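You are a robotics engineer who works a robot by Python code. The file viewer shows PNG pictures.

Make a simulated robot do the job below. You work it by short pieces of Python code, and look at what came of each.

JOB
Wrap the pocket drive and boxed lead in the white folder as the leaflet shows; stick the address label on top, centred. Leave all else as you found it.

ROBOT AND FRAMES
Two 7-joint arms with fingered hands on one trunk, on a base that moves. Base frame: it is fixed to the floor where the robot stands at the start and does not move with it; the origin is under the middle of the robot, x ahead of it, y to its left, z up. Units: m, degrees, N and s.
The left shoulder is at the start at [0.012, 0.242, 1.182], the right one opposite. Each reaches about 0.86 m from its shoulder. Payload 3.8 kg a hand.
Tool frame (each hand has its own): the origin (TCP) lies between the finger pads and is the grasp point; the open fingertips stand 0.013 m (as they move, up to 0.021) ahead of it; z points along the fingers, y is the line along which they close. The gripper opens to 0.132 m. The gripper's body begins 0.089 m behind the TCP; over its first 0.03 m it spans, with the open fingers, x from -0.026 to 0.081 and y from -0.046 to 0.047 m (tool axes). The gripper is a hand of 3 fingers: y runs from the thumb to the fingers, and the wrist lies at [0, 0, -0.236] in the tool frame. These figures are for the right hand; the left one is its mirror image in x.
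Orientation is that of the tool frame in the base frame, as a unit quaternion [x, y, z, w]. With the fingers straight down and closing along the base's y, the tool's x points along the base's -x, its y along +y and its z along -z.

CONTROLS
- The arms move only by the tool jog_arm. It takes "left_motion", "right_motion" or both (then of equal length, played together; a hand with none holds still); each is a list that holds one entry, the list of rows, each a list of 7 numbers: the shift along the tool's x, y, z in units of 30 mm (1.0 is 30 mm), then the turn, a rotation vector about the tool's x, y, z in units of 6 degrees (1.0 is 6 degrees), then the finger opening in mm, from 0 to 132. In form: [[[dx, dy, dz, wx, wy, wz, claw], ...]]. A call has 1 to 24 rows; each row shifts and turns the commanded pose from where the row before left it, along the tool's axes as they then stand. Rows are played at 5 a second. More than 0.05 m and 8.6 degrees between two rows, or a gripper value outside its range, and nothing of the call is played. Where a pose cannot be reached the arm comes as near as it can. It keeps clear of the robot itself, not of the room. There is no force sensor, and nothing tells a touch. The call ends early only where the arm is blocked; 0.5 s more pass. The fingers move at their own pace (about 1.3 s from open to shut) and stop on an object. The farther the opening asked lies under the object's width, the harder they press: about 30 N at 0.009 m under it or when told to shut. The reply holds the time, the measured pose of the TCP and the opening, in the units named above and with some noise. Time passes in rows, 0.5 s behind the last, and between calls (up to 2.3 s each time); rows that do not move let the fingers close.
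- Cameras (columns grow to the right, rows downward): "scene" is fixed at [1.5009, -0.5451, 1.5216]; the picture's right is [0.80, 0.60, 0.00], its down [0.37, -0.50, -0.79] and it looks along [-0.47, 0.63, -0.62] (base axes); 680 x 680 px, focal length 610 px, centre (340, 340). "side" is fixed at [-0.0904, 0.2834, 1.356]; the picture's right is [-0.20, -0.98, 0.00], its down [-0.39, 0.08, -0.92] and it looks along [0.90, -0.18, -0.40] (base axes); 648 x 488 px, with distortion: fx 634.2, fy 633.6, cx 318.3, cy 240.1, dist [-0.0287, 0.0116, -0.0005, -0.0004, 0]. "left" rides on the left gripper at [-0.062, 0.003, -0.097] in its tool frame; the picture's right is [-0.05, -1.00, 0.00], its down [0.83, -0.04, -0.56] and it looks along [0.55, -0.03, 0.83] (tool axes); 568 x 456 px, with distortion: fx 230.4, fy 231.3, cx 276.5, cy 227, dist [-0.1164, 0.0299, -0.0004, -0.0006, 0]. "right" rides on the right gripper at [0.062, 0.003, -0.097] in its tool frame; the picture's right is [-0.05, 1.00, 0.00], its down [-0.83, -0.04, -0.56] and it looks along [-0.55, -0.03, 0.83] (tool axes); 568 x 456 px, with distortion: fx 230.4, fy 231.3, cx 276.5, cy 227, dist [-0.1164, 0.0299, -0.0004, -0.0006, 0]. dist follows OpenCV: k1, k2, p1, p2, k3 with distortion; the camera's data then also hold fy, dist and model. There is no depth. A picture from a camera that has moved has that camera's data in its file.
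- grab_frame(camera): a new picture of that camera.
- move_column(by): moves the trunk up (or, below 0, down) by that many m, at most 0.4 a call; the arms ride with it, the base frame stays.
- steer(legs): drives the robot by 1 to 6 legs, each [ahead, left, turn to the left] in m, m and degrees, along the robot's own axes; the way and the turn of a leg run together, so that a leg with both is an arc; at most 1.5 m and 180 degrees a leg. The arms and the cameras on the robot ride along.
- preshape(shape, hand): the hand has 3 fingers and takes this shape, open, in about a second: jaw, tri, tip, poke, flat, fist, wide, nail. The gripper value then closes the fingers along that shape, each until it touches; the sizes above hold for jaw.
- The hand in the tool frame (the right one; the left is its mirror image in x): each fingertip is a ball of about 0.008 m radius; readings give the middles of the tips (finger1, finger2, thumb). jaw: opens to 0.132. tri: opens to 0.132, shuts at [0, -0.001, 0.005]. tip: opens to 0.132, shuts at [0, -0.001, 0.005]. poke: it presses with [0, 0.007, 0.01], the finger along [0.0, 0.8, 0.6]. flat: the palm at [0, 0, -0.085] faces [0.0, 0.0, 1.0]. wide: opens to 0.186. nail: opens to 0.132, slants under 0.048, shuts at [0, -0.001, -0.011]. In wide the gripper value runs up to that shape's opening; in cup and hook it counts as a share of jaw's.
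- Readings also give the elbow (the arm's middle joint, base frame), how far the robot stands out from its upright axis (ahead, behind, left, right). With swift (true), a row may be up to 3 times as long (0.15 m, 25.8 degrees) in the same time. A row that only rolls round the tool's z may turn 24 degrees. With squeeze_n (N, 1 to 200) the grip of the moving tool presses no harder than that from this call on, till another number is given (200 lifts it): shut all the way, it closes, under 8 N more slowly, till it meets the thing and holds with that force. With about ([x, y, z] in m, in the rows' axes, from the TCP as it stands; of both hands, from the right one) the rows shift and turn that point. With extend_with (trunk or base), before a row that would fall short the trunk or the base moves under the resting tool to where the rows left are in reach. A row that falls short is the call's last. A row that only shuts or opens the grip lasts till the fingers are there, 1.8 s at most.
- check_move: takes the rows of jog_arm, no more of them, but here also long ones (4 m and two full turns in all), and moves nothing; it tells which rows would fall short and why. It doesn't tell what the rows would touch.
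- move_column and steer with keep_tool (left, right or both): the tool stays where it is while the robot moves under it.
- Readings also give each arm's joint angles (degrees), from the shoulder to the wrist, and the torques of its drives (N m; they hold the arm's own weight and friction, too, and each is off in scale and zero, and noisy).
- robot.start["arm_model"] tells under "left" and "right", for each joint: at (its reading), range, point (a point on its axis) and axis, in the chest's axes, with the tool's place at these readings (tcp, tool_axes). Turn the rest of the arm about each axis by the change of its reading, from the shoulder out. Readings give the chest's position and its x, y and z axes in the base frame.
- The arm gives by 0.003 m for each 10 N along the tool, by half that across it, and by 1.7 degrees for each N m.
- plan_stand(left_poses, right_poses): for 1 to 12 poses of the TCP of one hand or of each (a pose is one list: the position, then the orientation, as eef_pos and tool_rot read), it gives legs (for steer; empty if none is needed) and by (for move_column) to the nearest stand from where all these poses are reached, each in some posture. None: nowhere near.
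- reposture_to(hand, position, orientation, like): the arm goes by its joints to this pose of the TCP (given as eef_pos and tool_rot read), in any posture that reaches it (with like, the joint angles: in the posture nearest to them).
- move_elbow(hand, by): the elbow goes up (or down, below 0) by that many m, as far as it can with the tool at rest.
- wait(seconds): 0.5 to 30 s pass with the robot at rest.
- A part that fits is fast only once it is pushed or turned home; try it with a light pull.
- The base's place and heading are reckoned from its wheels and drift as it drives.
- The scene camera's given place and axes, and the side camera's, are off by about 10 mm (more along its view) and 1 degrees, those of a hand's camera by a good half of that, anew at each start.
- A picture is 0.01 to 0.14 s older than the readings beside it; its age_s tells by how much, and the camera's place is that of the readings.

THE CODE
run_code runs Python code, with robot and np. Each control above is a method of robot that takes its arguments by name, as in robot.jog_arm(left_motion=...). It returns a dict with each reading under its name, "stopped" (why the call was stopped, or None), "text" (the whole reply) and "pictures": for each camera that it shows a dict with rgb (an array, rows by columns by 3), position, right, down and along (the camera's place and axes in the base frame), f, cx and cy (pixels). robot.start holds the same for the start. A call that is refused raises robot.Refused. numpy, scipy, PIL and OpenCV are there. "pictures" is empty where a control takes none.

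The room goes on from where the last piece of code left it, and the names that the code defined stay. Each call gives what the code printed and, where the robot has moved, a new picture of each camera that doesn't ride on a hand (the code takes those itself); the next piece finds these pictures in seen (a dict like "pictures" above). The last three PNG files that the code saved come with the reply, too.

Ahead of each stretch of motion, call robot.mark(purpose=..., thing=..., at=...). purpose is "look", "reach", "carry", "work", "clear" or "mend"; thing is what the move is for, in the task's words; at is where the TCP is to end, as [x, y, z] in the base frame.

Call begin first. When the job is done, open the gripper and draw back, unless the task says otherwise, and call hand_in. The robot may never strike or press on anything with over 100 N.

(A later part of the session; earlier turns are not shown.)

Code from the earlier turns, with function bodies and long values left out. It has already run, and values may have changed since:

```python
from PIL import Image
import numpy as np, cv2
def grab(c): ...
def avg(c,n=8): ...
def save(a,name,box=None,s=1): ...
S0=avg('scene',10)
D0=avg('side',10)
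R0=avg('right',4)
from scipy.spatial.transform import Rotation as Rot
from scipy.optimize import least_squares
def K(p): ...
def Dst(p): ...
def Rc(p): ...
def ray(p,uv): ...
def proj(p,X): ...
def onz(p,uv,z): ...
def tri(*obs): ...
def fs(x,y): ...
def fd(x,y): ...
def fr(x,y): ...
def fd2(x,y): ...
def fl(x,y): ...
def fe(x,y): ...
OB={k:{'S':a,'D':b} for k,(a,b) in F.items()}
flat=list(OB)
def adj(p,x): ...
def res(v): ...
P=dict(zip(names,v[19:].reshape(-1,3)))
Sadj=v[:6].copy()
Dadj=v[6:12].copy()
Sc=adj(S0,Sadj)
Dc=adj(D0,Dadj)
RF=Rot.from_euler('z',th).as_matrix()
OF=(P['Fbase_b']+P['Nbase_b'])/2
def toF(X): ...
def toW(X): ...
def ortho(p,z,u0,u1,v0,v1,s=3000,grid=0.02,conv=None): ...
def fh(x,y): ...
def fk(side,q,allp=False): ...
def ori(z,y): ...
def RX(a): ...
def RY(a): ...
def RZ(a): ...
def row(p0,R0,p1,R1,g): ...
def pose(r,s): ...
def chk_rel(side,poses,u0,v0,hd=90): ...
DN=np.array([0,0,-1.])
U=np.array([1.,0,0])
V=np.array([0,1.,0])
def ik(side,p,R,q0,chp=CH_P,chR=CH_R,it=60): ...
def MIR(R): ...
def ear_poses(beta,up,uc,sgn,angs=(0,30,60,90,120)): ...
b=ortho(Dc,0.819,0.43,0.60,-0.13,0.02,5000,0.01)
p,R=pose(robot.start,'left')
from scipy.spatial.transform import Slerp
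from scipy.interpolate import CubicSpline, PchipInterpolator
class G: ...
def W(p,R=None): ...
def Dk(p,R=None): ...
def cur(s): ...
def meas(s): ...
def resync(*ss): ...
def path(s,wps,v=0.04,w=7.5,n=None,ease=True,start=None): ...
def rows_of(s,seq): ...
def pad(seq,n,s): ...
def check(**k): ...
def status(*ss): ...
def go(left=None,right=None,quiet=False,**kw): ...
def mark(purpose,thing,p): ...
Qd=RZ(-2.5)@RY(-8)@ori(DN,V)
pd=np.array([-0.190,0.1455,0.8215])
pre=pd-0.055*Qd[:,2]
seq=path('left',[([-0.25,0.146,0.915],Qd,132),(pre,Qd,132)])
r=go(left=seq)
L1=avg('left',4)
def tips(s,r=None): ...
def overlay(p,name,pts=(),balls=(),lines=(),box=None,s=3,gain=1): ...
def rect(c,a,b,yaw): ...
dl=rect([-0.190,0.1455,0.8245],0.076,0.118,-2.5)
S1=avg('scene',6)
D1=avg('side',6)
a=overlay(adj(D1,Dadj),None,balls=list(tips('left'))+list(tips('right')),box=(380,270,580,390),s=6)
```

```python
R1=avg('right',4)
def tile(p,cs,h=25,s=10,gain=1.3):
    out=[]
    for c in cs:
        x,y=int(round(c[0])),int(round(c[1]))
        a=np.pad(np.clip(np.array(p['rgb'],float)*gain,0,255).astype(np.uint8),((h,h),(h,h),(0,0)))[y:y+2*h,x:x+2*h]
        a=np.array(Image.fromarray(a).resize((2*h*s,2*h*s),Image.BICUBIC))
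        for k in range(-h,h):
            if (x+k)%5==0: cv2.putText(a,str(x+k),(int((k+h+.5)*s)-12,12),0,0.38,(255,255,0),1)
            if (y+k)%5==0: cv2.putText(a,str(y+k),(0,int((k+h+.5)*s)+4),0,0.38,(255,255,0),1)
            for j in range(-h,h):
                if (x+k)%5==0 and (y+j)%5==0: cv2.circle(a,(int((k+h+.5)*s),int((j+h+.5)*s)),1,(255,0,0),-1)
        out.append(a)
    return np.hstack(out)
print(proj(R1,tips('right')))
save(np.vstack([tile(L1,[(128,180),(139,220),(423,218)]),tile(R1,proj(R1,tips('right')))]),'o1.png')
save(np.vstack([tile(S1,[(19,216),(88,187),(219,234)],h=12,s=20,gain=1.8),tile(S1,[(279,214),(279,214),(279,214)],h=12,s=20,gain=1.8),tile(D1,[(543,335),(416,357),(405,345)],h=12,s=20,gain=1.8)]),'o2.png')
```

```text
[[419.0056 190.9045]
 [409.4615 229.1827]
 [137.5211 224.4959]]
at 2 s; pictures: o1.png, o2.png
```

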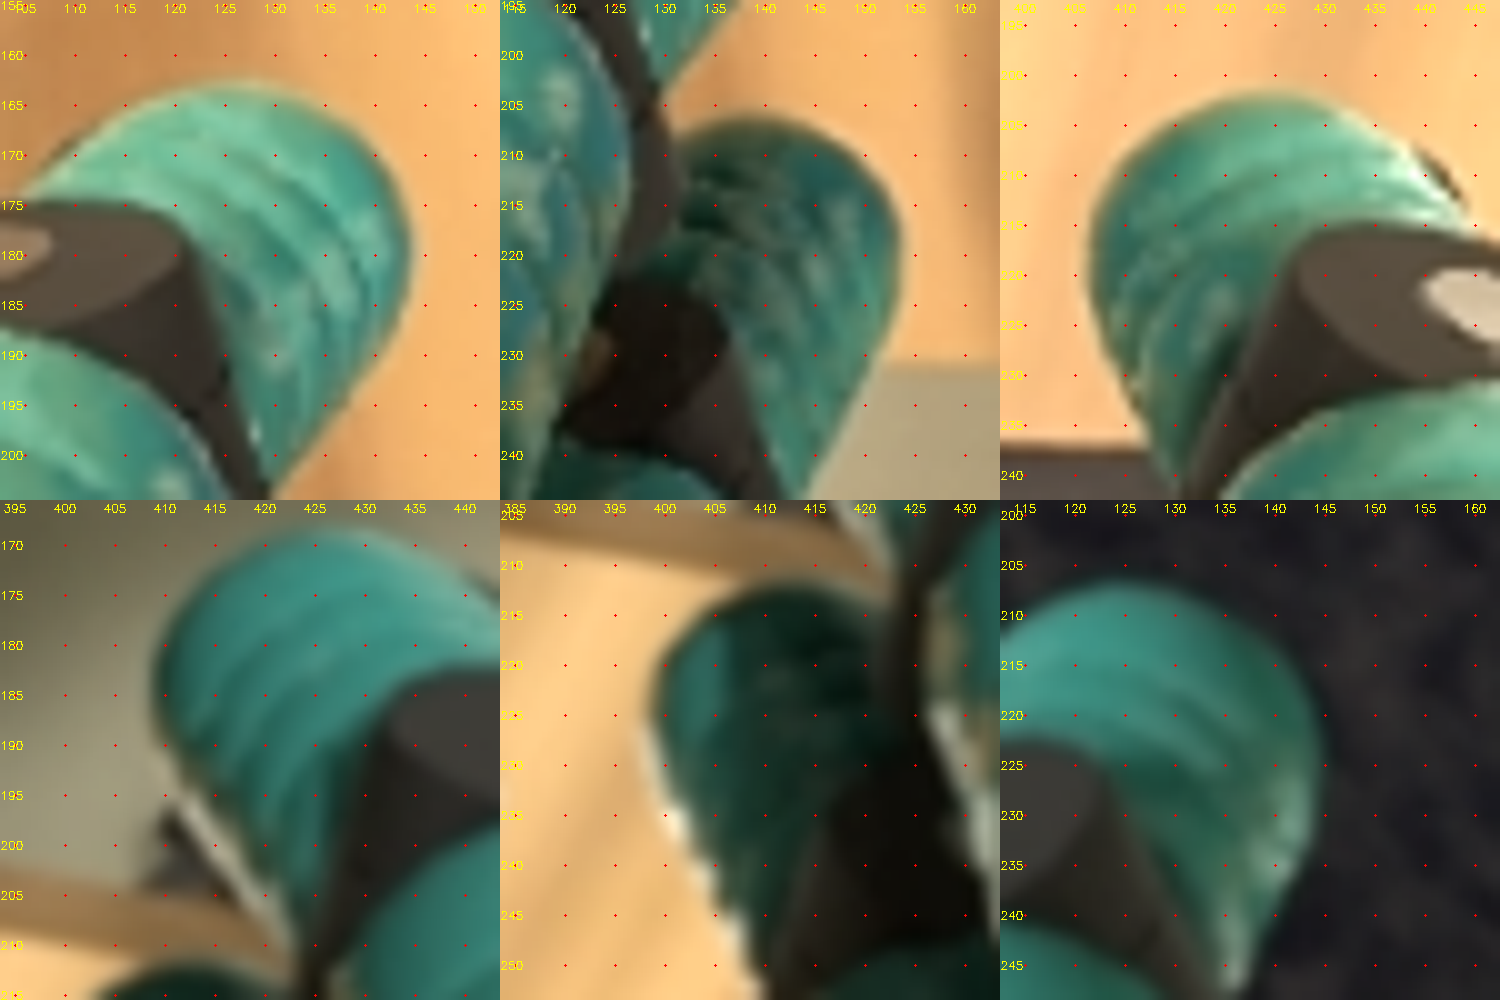

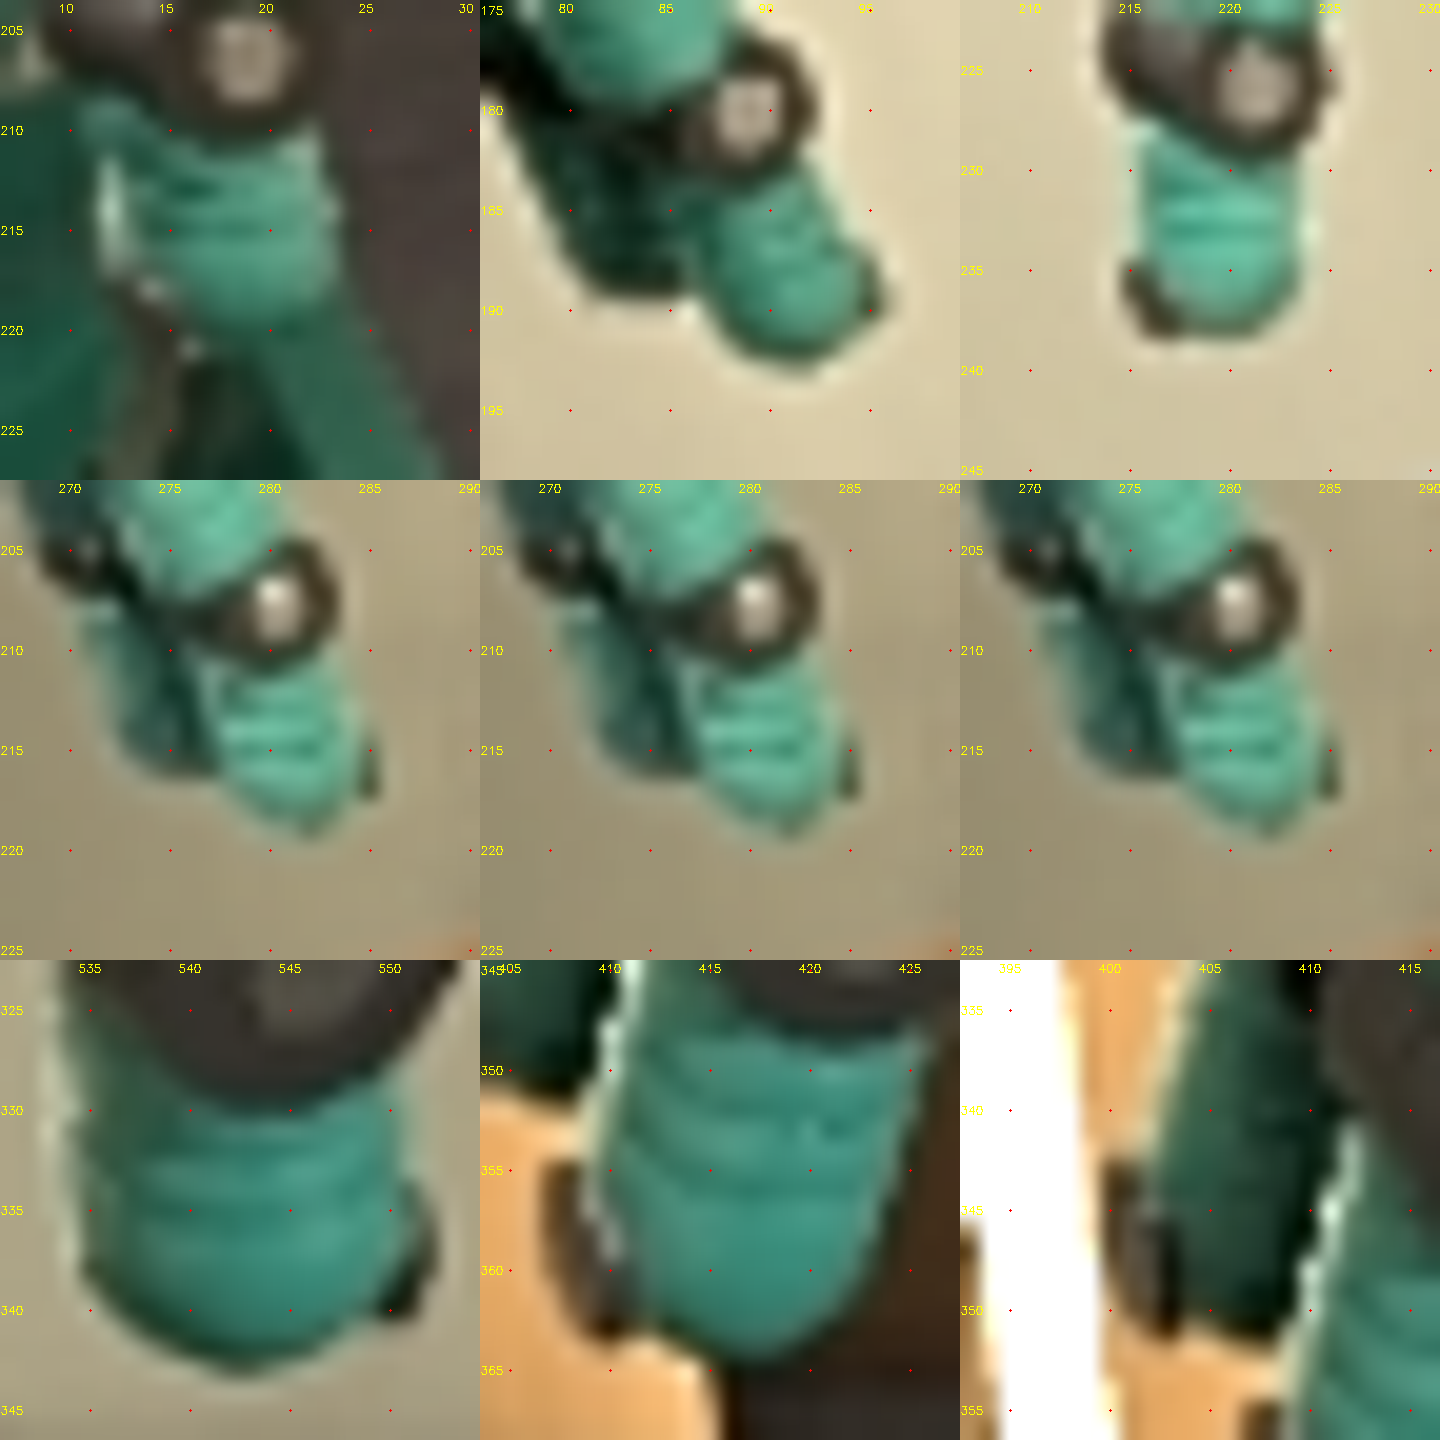

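```python
def hadj(p,x):  # correction in the camera's own axes
    q=dict(p);R=Rc(p);q['position']=np.array(p['position'])+R@x[:3]
    q['right'],q['down'],q['along']=(R@Rot.from_rotvec(x[3:6]).as_matrix()).T;return q
def f3(x,y,s=3): return((x+.5)/s-.5,(y+.5)/s-.5)
OB2={k:dict(v) for k,v in OB.items() if not k.startswith('dr')}
OB2['Nend']['L']=f3(252,33);OB2['Nbase_b']['L']=f3(1498,91);OB2['Nwall_b']['L']=f3(1403,383);OB2['Ntop_b']['L']=f3(1374,592)
OB2['dl1']={'L':f3(660,408),'D':fd(303,655),'S':fs(1050,149)}
OB2['dl2']={'L':f3(982,436),'D':fd(548,670),'S':fs(886,211)}
OB2['dl3']={'L':f3(962,570),'D':fd(527,739),'S':fs(841,171)}
OB2['dl4']={'L':f3(660,545),'D':fd(272,720),'S':fs(1008,113)}
TL=tips('left');TR=tips('right')
sil=[('L',TL[0],0,[(126,162.7),(135,165.6),(141,171.5),(143.5,179),(142,186)]),('L',TL[1],0,[(139,206.3),(146,208.2),(151.5,213),(153.6,220),(152.5,227)]),('L',TL[2],1,[(424,201.7),(415,204.3),(409,209.5),(406.3,218),(407.5,226)]),
('R1',TR[0],0,[(426,168.5),(417,171.3),(411,177),(408.6,184),(410,192)]),('R1',TR[1],0,[(412,211.7),(405,213.7),(400,218.5),(398,225)]),('R1',TR[2],1,[(126,206.7),(135,209.3),(141.5,215),(144.8,223),(143.5,232)])]
known=[('S',TR[2],(18.3,215.8),1.2),('S',TR[1],(91,188.7),.6),('S',TL[2],(219.7,234.2),.5),('S',TL[0],(281,215.3),.5),('D',TR[2],(542.7,335.2),.7),('D',TR[0],(416.7,356.8),.7)]
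names2=list(OB2)
def cams2(v): return {'S':adj(S0,v[:6]),'D':adj(D0,v[6:12]),'R':hadj(R0,v[12:18]),'R1':hadj(R1,v[12:18]),'L':hadj(L1,v[18:24])}
def res2(v):
    cs=cams2(v);z=v[24];rad=v[25:27];X=v[27:].reshape(-1,3);r=[]
    for i in range(4):
        s=1 if i<2 else .6
        r+=list(v[6*i:6*i+3]/(0.009*s))+list(v[6*i+3:6*i+6]/(np.radians(.8)*s))
    r+=list((rad-0.008)/0.0005)
    for k,x in zip(names2,X):
        for c,uv in OB2[k].items(): r+=list((proj(cs[c],x)[0]-uv)/((0.4 if c!='L' else 0.8) if not k.startswith('de') else 1.0))
        if k in flat: r.append((x[2]-z)/0.0003)
        if k.startswith('desk'): r.append((x[2]-z+0.0025)/0.0005)
    for c,x,i,uvs in sil:
        for uv in uvs:
            o,d=ray(cs[c],uv); r.append((np.linalg.norm(np.cross(x-o,d))-rad[i])/0.0005)
    for c,x,uv,sg in known: r+=list((proj(cs[c],x)[0]-uv)/sg)
    return np.array(r)
c0=cams2(np.zeros(24))
X0=np.array([P[k] if k in P else tri(*[(c0[c],uv) for c,uv in OB2[k].items()])[0] for k in names2])
sol=least_squares(res2,np.r_[np.zeros(24),0.807,.008,.008,X0.ravel()],x_scale=0.01);v=sol.x
print(v[:24].reshape(4,6),v[24:27],np.sqrt(np.mean(sol.fun**2)),np.round(sol.fun[-12:],1))
cov=np.linalg.inv(sol.jac.T@sol.jac); print(np.sqrt(np.diag(cov))[24:30])
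P2=dict(zip(names2,v[27:].reshape(-1,3)))
for k in names2: print(k,toF(P2[k]))
```

```text
[[-0.0002  0.0023  0.0005 -0.0146 -0.0119 -0.0142]
 [-0.0047  0.0054 -0.0011 -0.0076 -0.0101 -0.0026]
 [ 0.0015  0.0002  0.0074 -0.0067  0.0026  0.0142]
 [-0.0035  0.0056  0.008   0.0015  0.0033 -0.0123]] [0.8014 0.0073 0.009 ] 0.5974002707530519 [ 0.2  0.4  1.1  0.5  0.5 -1.1  1.3  0.7 -0.8  0.  -0.   0.4]
[0.0006 0.0003 0.0003 0.0006 0.0005 0.0006]
Ntop_f [-0.209  -0.1206  0.8014]
Ntop_b [-0.2091 -0.0072  0.8014]
Nwall_b [-0.1535  0.0039  0.8014]
Nbase_b [-0.0948  0.0047  0.8014]
Near_t [-0.1399 -0.1737  0.8013]
Near_b [-0.0974 -0.174   0.8014]
Nbase_f [-0.0939 -0.1479  0.8015]
Fbase_f [ 0.0992 -0.1488  0.8013]
Fear_b [ 0.1032 -0.1751  0.8015]
Fear_t [ 0.1462 -0.175   0.8015]
Ftop_f [ 0.2146 -0.1231  0.8015]
Ftop_b [ 0.2146 -0.0093  0.8016]
Fwall_b [0.1599 0.002  0.8012]
Fbase_b [0.1021 0.0023 0.8013]
Nend [-0.093   0.271   0.8015]
desk_nf [-0.249  -0.1691  0.7989]
desk_ff [ 0.7175 -0.1766  0.7988]
lf_tl [0.118  0.2172 1.0648]
lf_tr [0.5414 0.2167 1.065 ]
lf_bl [0.1219 0.0652 0.803 ]
lead1 [ 0.4586 -0.0496  0.8132]
lead2 [ 0.4857 -0.0058  0.8128]
lead3 [ 0.5769 -0.0616  0.814 ]
lead4 [ 0.5492 -0.1076  0.8152]
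lab1 [0.5858 0.0268 0.8739]
lab2 [0.6619 0.0199 0.8745]
lab3 [0.6731 0.1344 0.8744]
dl1 [-0.1672  0.1861  0.8184]
dl2 [-0.1711  0.1153  0.8186]
dl3 [-0.2022  0.1161  0.8188]
dl4 [-0.1976  0.1876  0.8188]
at 2 s; pictures: none, as the robot has not moved
```

```python
Sadj,Dadj,Radj,Ladj=v[:6].copy(),v[6:12].copy(),v[12:18].copy(),v[18:24].copy()
P=P2
d=(P['Fbase_f']-P['Nbase_f'])+(P['Fbase_b']-P['Nbase_b'])+(P['Ftop_f']-P['Ntop_f'])+(P['Ftop_b']-P['Ntop_b'])
th=np.arctan2(d[1],d[0]);RF=Rot.from_euler('z',th).as_matrix();OF=(P['Fbase_b']+P['Nbase_b'])/2;OF[2]=0
G.R=RF.copy();G.O=OF.copy();print(np.degrees(th),OF)
Sc=adj(S0,Sadj);Dc=adj(D0,Dadj)
Lc=hadj(L1,Ladj)
cs=[toF(onz(Lc,f3(*q),0.816)) for q in[(552,284),(1104,336),(1040,662),(568,626)]];print(np.array(cs))
c=np.mean(cs,0);e=(cs[0]-cs[1])+(cs[3]-cs[2]);yaw=np.degrees(np.arctan2(e[1],e[0]))-90;print(c,yaw,toF(np.mean([P['dl%d'%i] for i in(1,2,3,4)],0)))
Qd=RZ(yaw)@RY(-7)@ori(DN,V)
pd=np.array([c[0]-0.001,c[1],0.8205])
seq=path('left',[(pd-0.025*Qd[:,2],Qd,132),(pd,Qd,132)],v=0.018)
check(left=seq)
mark('reach','pocket drive',pd)
r=go(left=seq)
L2=avg('left',3);save(L2['rgb'],'l.png',s=2)
```

```text
-14.447533798042166 [0.8032 0.1237 0.    ]
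[[-0.1469  0.2034  0.816 ]
 [-0.1536  0.0853  0.816 ]
 [-0.2308  0.0882  0.816 ]
 [-0.2241  0.2086  0.816 ]]
[-0.1889  0.1464  0.816 ] -3.2086617168139497 [-0.1891  0.1465  0.8187]
left 4 left hand would fall short: row 4 (row 4: the arm is stretched; short by 0.01 m and 0.0 degrees; the last pose is in reach with the trunk moved by -0.05 m; with extend_with the robot looks for a place from which the rows are in reach)
STOPPED None time_s: 3.8
left_eef_pos: [0.6554, 0.3137, 0.8318]
left_tool_rot: [0.153, 0.986, -0.007, 0.064]
left_finger_gap: 0.1317
left_shape: jaw
left_fingertips: [[-0.012, 0.0744, 0.0056], [0.012, 0.0759, 0.0036], [0.0006, -0.0746, 0.0037]]
left_joint angles: [80.4, 25.7, -50.5, 7.4, -108.6, 72.5, -112.5]
left_joint torques: [16.38, 4.07, 1.69, 1.17, 0.19, -0.24, 0.03]
left_elbow: [0.3383, 0.2694, 1.1332]
left hand out of reach, approached as far as the arm can: row 4 (row 4: the arm is stretched; short by 0.01 m and 0.0 degrees)
right_eef_pos: [0.4393, 0.0034, 0.995]
right_tool_rot: [0.001, 1.0, 0.0, 0.0]
right_finger_gap: 0.132
right_shape: jaw
right_fingertips: [[0.0117, 0.0735, 0.0058], [-0.0113, 0.0743, 0.0052], [-0.0001, -0.0752, 0.0042]]
right_joint angles: [99.1, 33.5, -75.7, 90.0, 96.5, -88.4, -13.1]
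right_joint torques: [16.83, 4.25, 5.15, -0.35, 0.31, 0.03, 0.0]
right_elbow: [0.3442, -0.2784, 1.2406]
left joints allow a turn about the tool's z of: [60.0, -280.0]
trunk travel left (down, up): [-0.482, 0.0]
robot x, y, heading: [-0.0001, -0.0024, 0.0]
stands out: [0.727, 0.28, 0.401, 0.338]
chest position: [-0.0183, 0.0008, 1.1833]
chest axes: [[0.9929, 0.0, -0.1188], [0.0, 1.0, -0.0002], [0.1188, 0.0002, 0.9929]]
left at [-0.1905  0.1471  0.8318] err mm [-0.7  0.8 11.3] deg [ 0.3 -0.4  0. ] gap 0.1317 q [80.4, 25.7, -50.5, 7.4, -108.6, 72.5, -112.5] tq [16.38, 4.07, 1.69, 1.17, 0.19, -0.24, 0.03]
Traceback (most recent call last):
  File "code14", line 16, in <module>
    r=go(left=seq)
  File "code10", line 61, in go
    print('STOPPED',r['stopped'],r['text']);status(*k);raise RuntimeError('stopped')
                                                       ^^^^^^^^^^^^^^^^^^^^^^^^^^^^^
RuntimeError: stopped
at 4 s; pictures: scene, side
```

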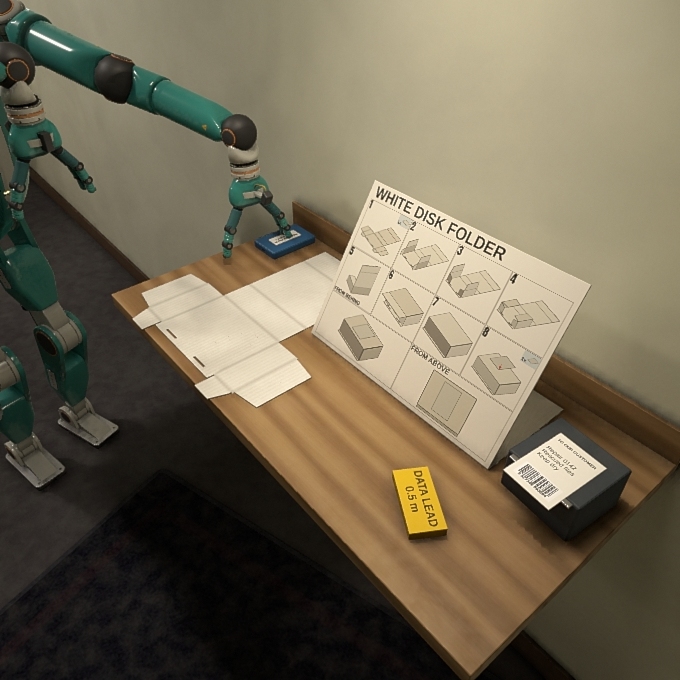

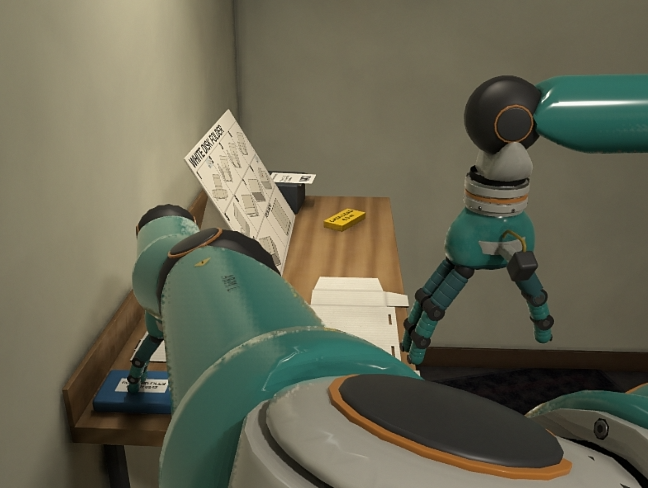

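```python
resync('left')
L2=avg('left',3);S2=avg('scene',6);D2=avg('side',4)
save(L2['rgb'],'l.png',s=2.5)
save(ortho(hadj(L2,Ladj),0.817,-0.27,-0.08,0.08,0.31,5000,0.01),'o1.png')
save(np.hstack([overlay(adj(S2,Sadj),None,balls=tips('left'),box=(200,170,340,290),s=6),overlay(adj(D2,Dadj),None,balls=tips('left'),box=(50,330,190,450),s=6)]),'o2.png')
print([Dk(t) for t in tips('left')])
```

```text
[array([-0.1738,  0.2207,  0.8282]), array([-0.1978,  0.2236,  0.8271]), array([-0.1948,  0.0727,  0.8276])]
at 4 s; pictures: l.png, o1.png, o2.png
```

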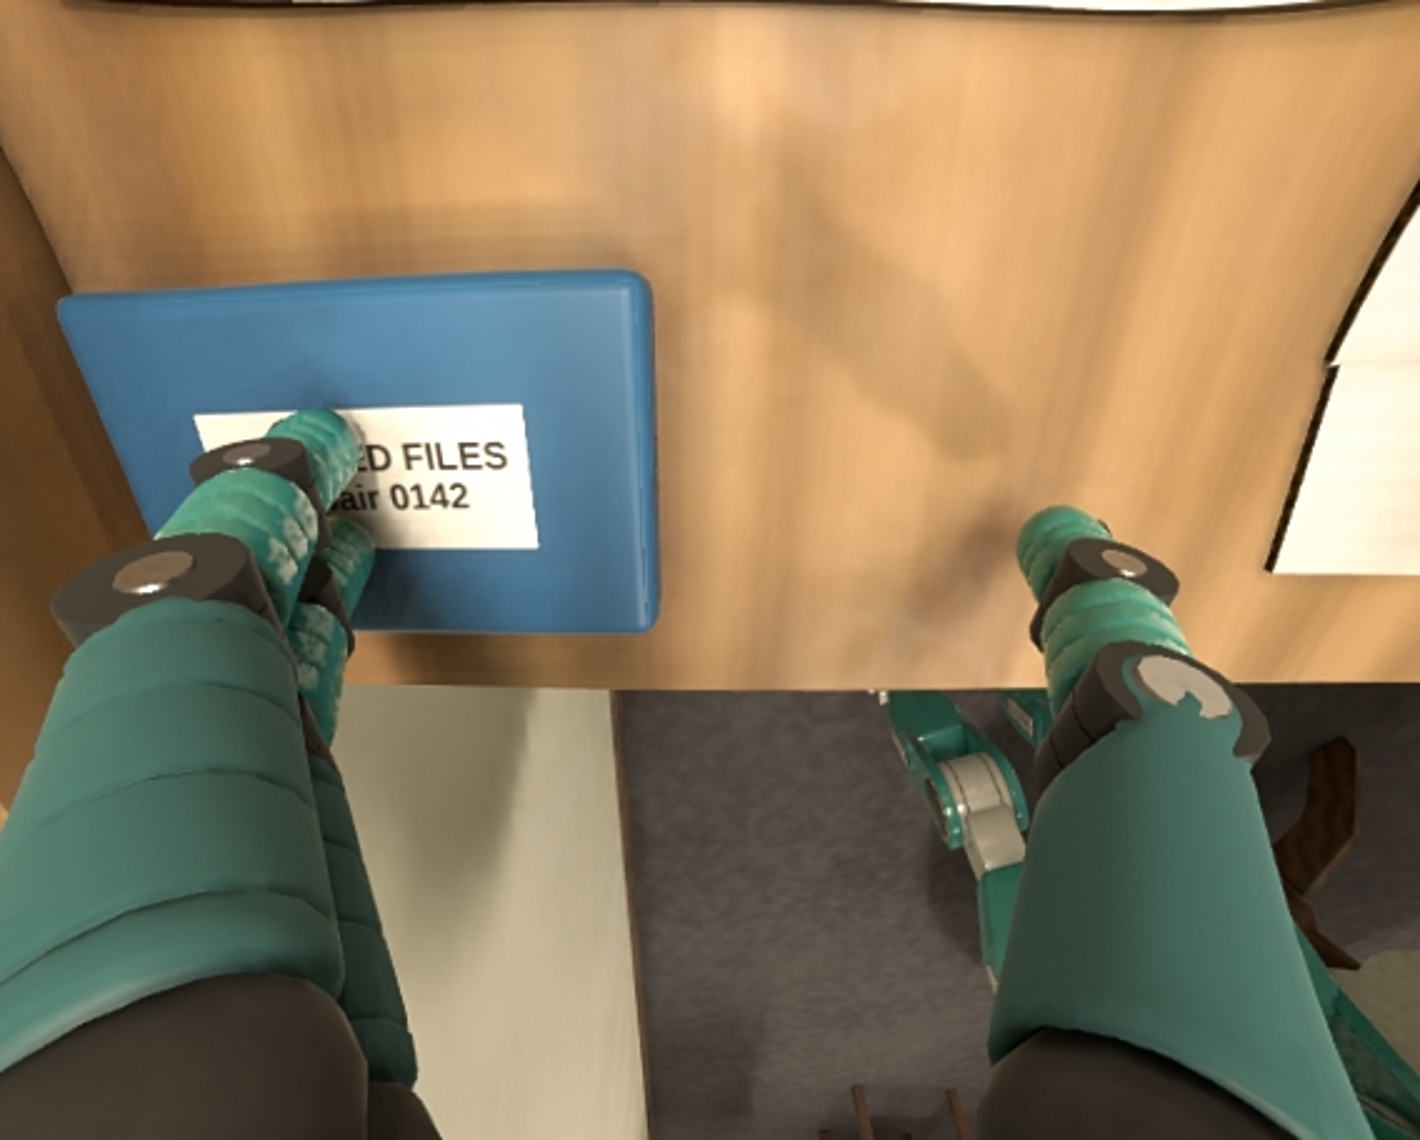

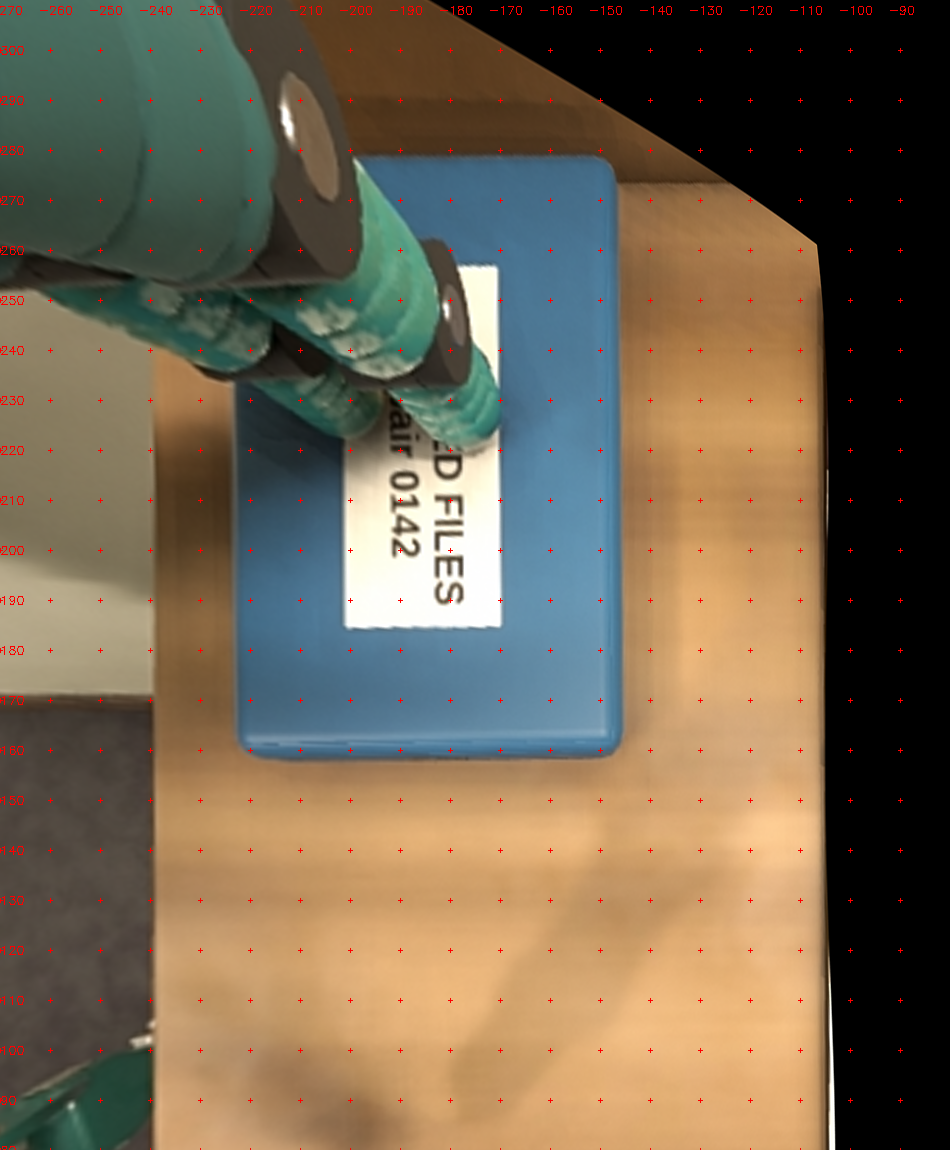

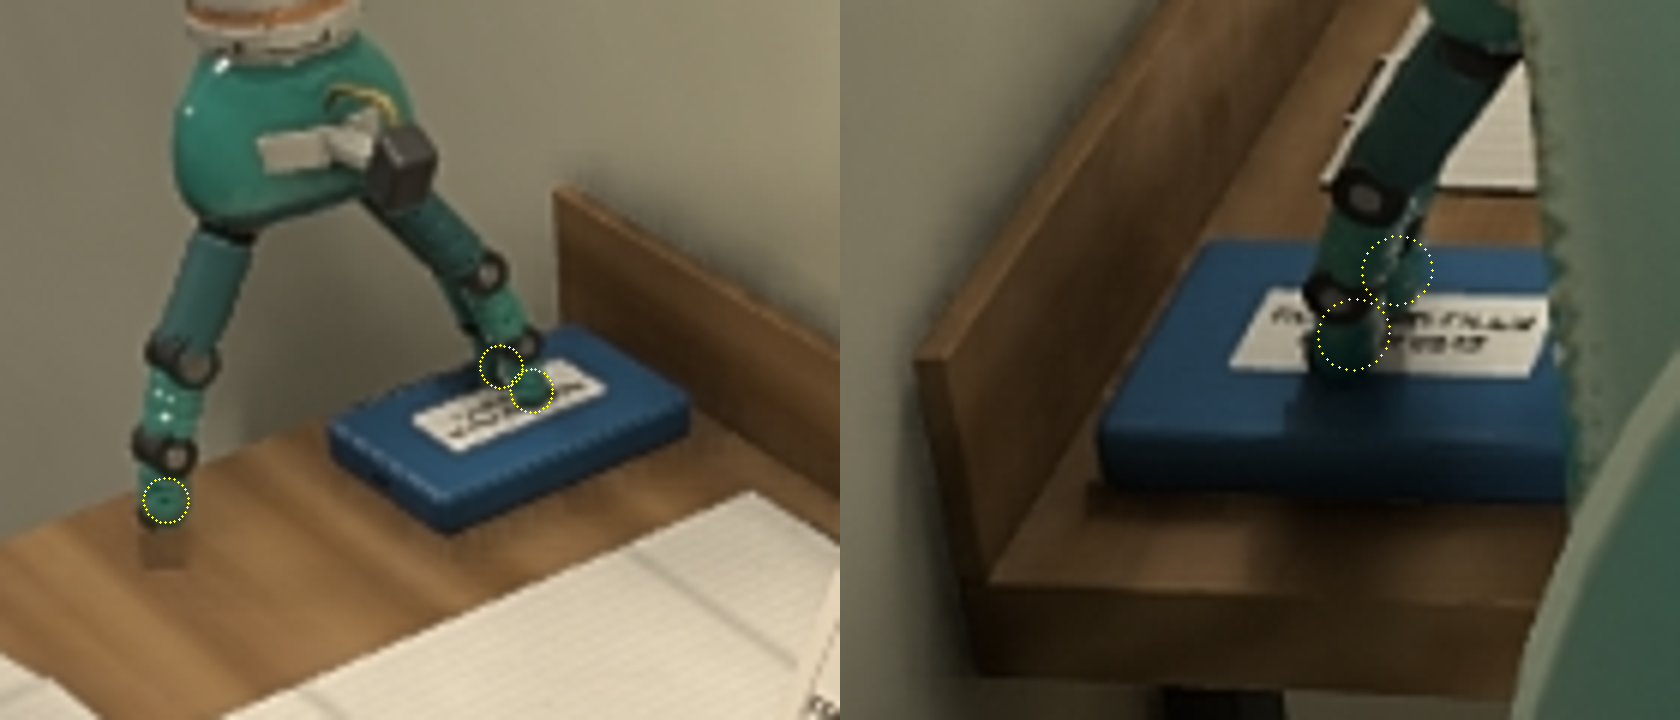

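```python
def ok(**k):
    good=True
    for s,seq in k.items():
        if not seq: continue
        n=len(seq)
        if n>24: seq=[seq[int(round(i))] for i in np.linspace(0,n-1,24)]
        t=robot.check_move(**{s+'_motion':[rows_of(s,seq)]})['text']
        if 'every row is in reach' not in t: good=False;print(s,n,t.split('\n')[0])
    return good
def run(left=None,right=None,**kw):
    if not ok(left=left,right=right): raise RuntimeError('not in reach, nothing moved')
    return go(left=left,right=right,**kw)
p,R=cur('left')
seq=[(p+[-0.3*h,0,h],R,132) for h in(0.002,0.005,0.010,0.017,0.027,0.040,0.055)]
pd=np.array([-0.185,0.210,0.822])
mark('mend','pocket drive',seq[-1][0])
run(left=seq)
def steer(legs,**kw):
    r=robot.steer(legs=legs,**kw);G.last=r;resync();print(r['stopped'],r['robot x, y, heading'],r['stands out']);return r
mark('mend','pocket drive',pd+[0,0,0.06])
r=steer([[0.16,-0.07,0]]);status();print(r['left_elbow'],Dk(r['left_elbow']))
```

```text
left at [-0.2095  0.1464  0.8848] err mm [-2.4 -0.7 -2. ] deg [-0.1  0.1 -0. ] gap 0.1317 q [72.9, 40.8, -46.2, 43.5, -111.9, 84.3, -95.0] tq [18.47, 5.67, 5.0, 1.88, 0.18, -0.3, -0.09]
None [0.1637, -0.0676, -0.1] [0.709, 0.28, 0.435, 0.338]
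left at [-0.036   0.1197  0.8865] err mm [0. 0. 0.] deg [0. 0. 0.] gap 0.1317 q [72.9, 40.8, -46.2, 43.6, -111.9, 84.4, -95.0] tq [17.98, 6.16, 4.97, 2.13, 0.08, -0.47, -0.16]
right at [-0.1514 -0.2322  0.9958] err mm [0. 0. 0.] deg [0. 0. 0.] gap 0.132 q [99.1, 33.5, -75.7, 90.0, 96.5, -88.4, -13.1] tq [16.78, 4.79, 4.77, 0.34, 0.2, -0.06, 0.01]
[0.4765, 0.2949, 1.1224] [-0.3591  0.0843  1.1224]
at 8 s; pictures: scene, side
```

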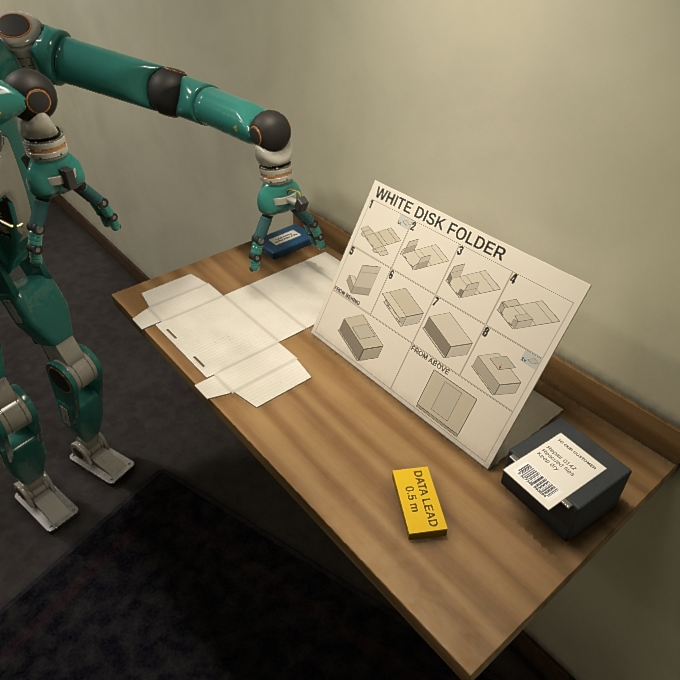

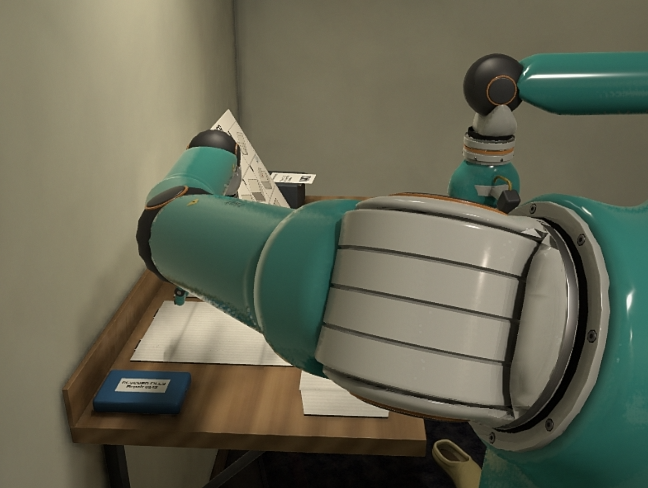

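```python
L3=avg('left',4);Lc=hadj(L3,Ladj)
save(L3['rgb'],'l.png',s=2.5)
save(ortho(Lc,0.8018,-0.27,0.12,-0.05,0.31,4000,0.01,conv=lambda X:X@G.R.T+G.O),'o1.png')
save(ortho(Lc,0.818,-0.27,-0.08,0.12,0.31,5000,0.01,conv=lambda X:X@G.R.T+G.O),'o2.png')
```

```text
at 8 s; pictures: l.png, o1.png, o2.png
```

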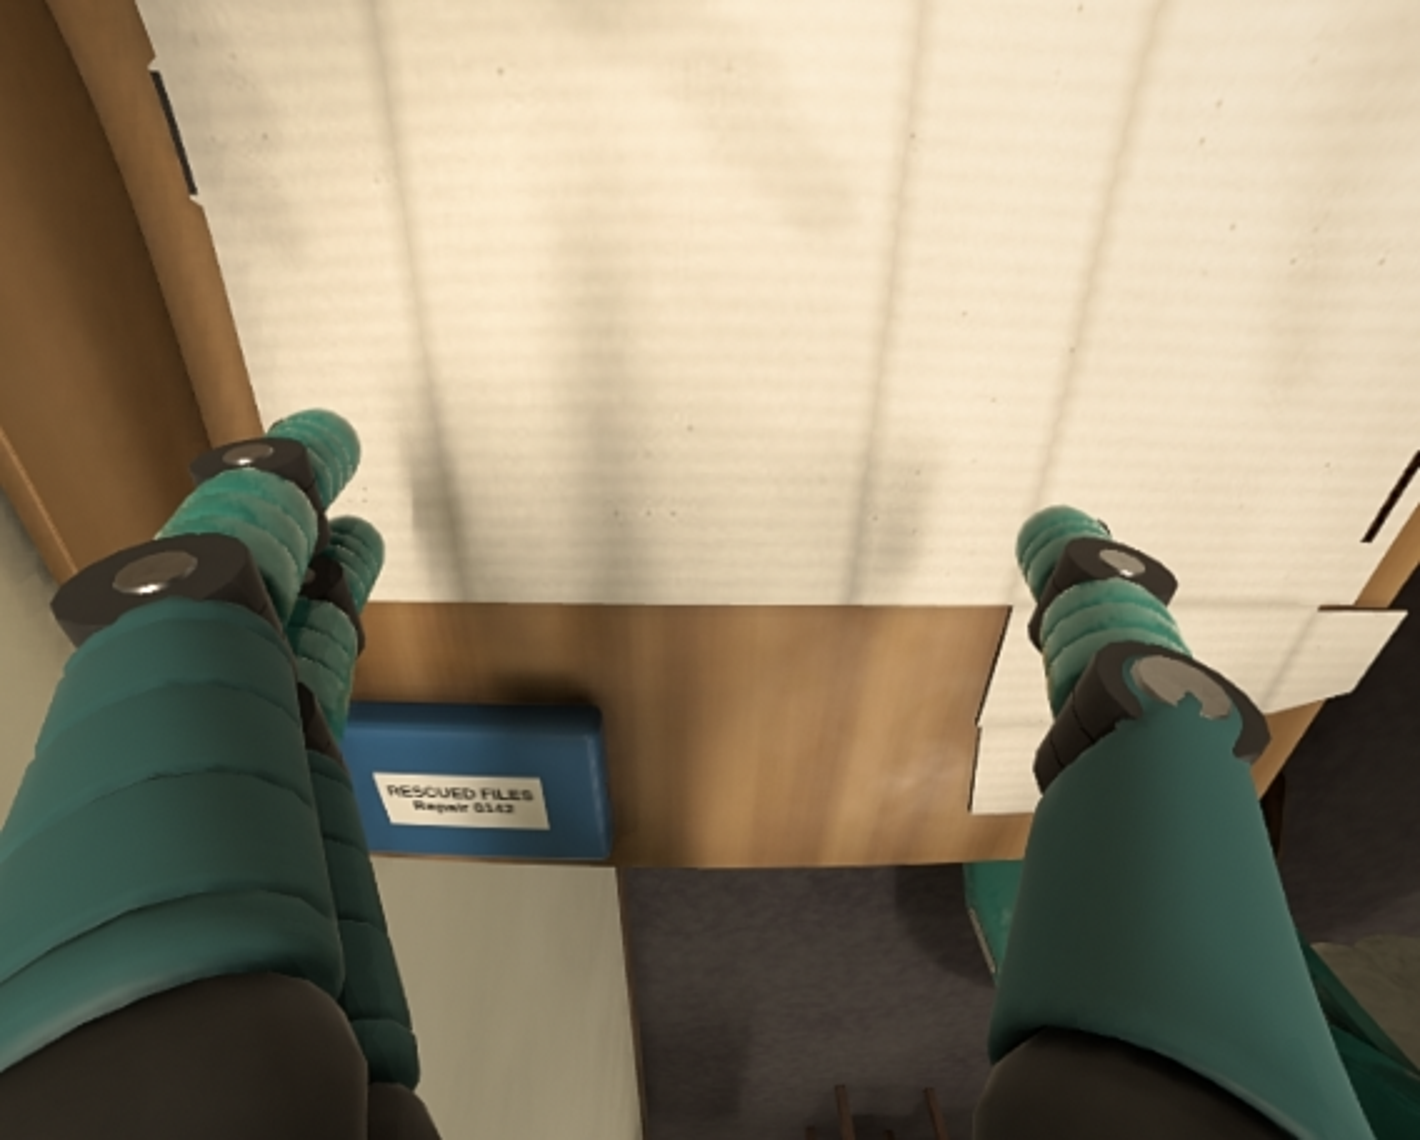

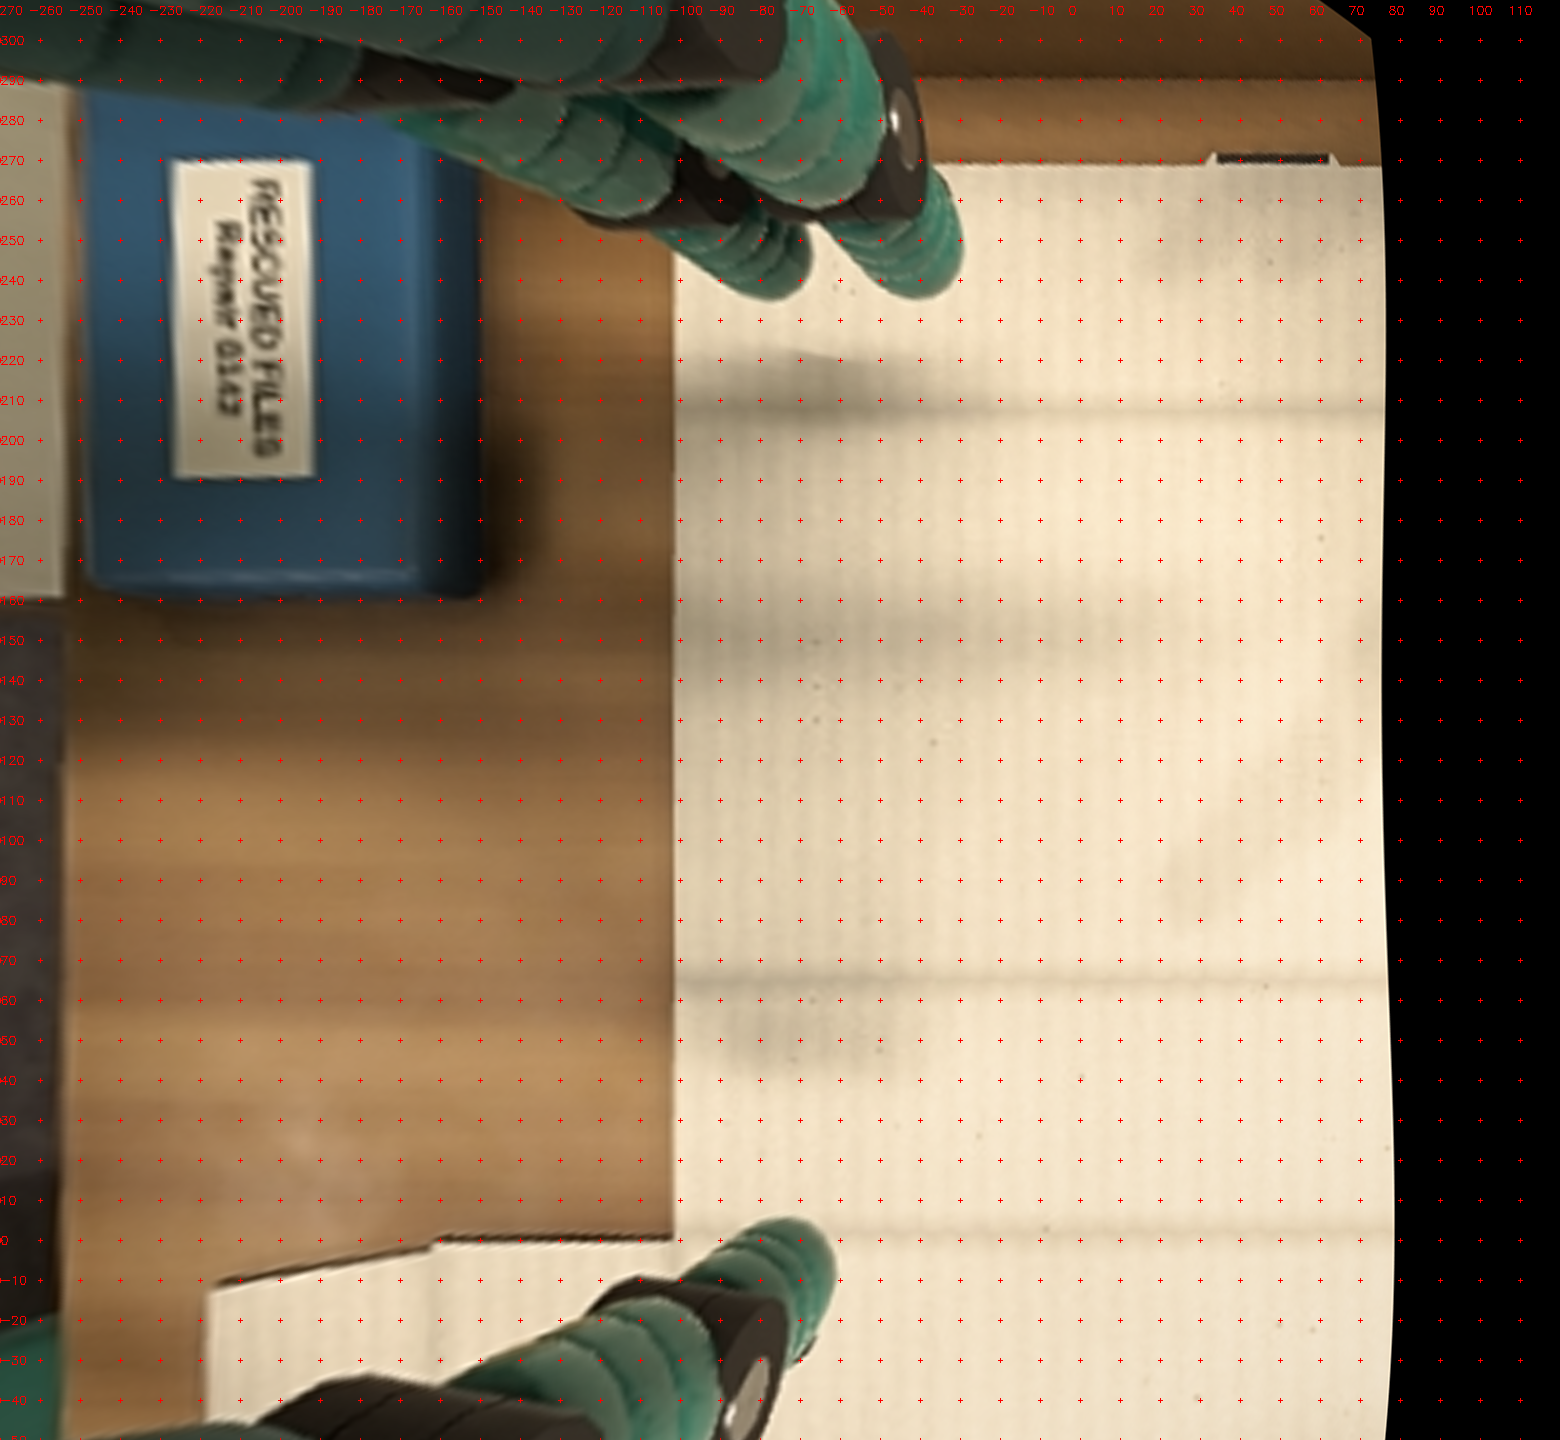

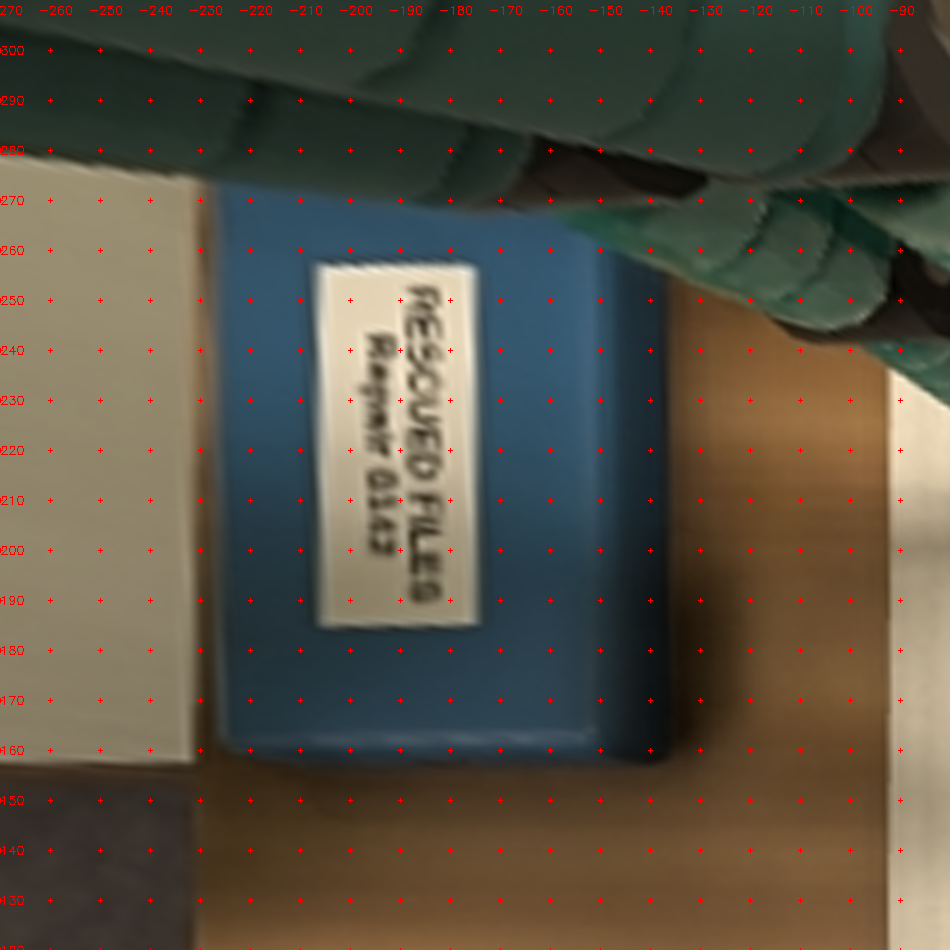

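```python
G.O=G.O+G.R@np.array([-0.003,0.0005,0])
Qd=RX(4)@ori(DN,-U)
pd=np.array([-0.186,0.207,0.8235])
seq=path('left',[([-0.15,0.18,0.885],RZ(-15)@Qd,104),(pd+[0,-0.003,0.035],Qd,100)])
mark('reach','pocket drive',pd)
r=run(left=seq);print(r['left_fingertips'],Dk(r['left_elbow']))
L4=avg('left',3);Lc=hadj(L4,Ladj)
CV=lambda X:X@G.R.T+G.O
save(ortho(Lc,0.818,-0.27,-0.08,0.12,0.31,5000,0.01,conv=CV),'o2.png');print([Dk(t) for t in tips('left')])
```

```text
left at [-0.1868  0.2052  0.8575] err mm [-0.8  1.2 -1. ] deg [ 0.1 -0.1 -0. ] gap 0.1008 q [49.7, 60.1, -34.7, 75.1, -114.1, 92.8, 2.2] tq [13.07, 9.49, 6.91, 2.45, 0.05, -0.32, -0.03]
[[-0.0119, 0.0584, 0.0048], [0.012, 0.0582, 0.0049], [0.0, -0.0584, 0.0034]] [-0.4877  0.1717  1.0897]
[array([-0.2452,  0.2174,  0.8534]), array([-0.245 ,  0.1936,  0.8516]), array([-0.1284,  0.2054,  0.8542])]
at 11 s; pictures: scene, side, o2.png
```

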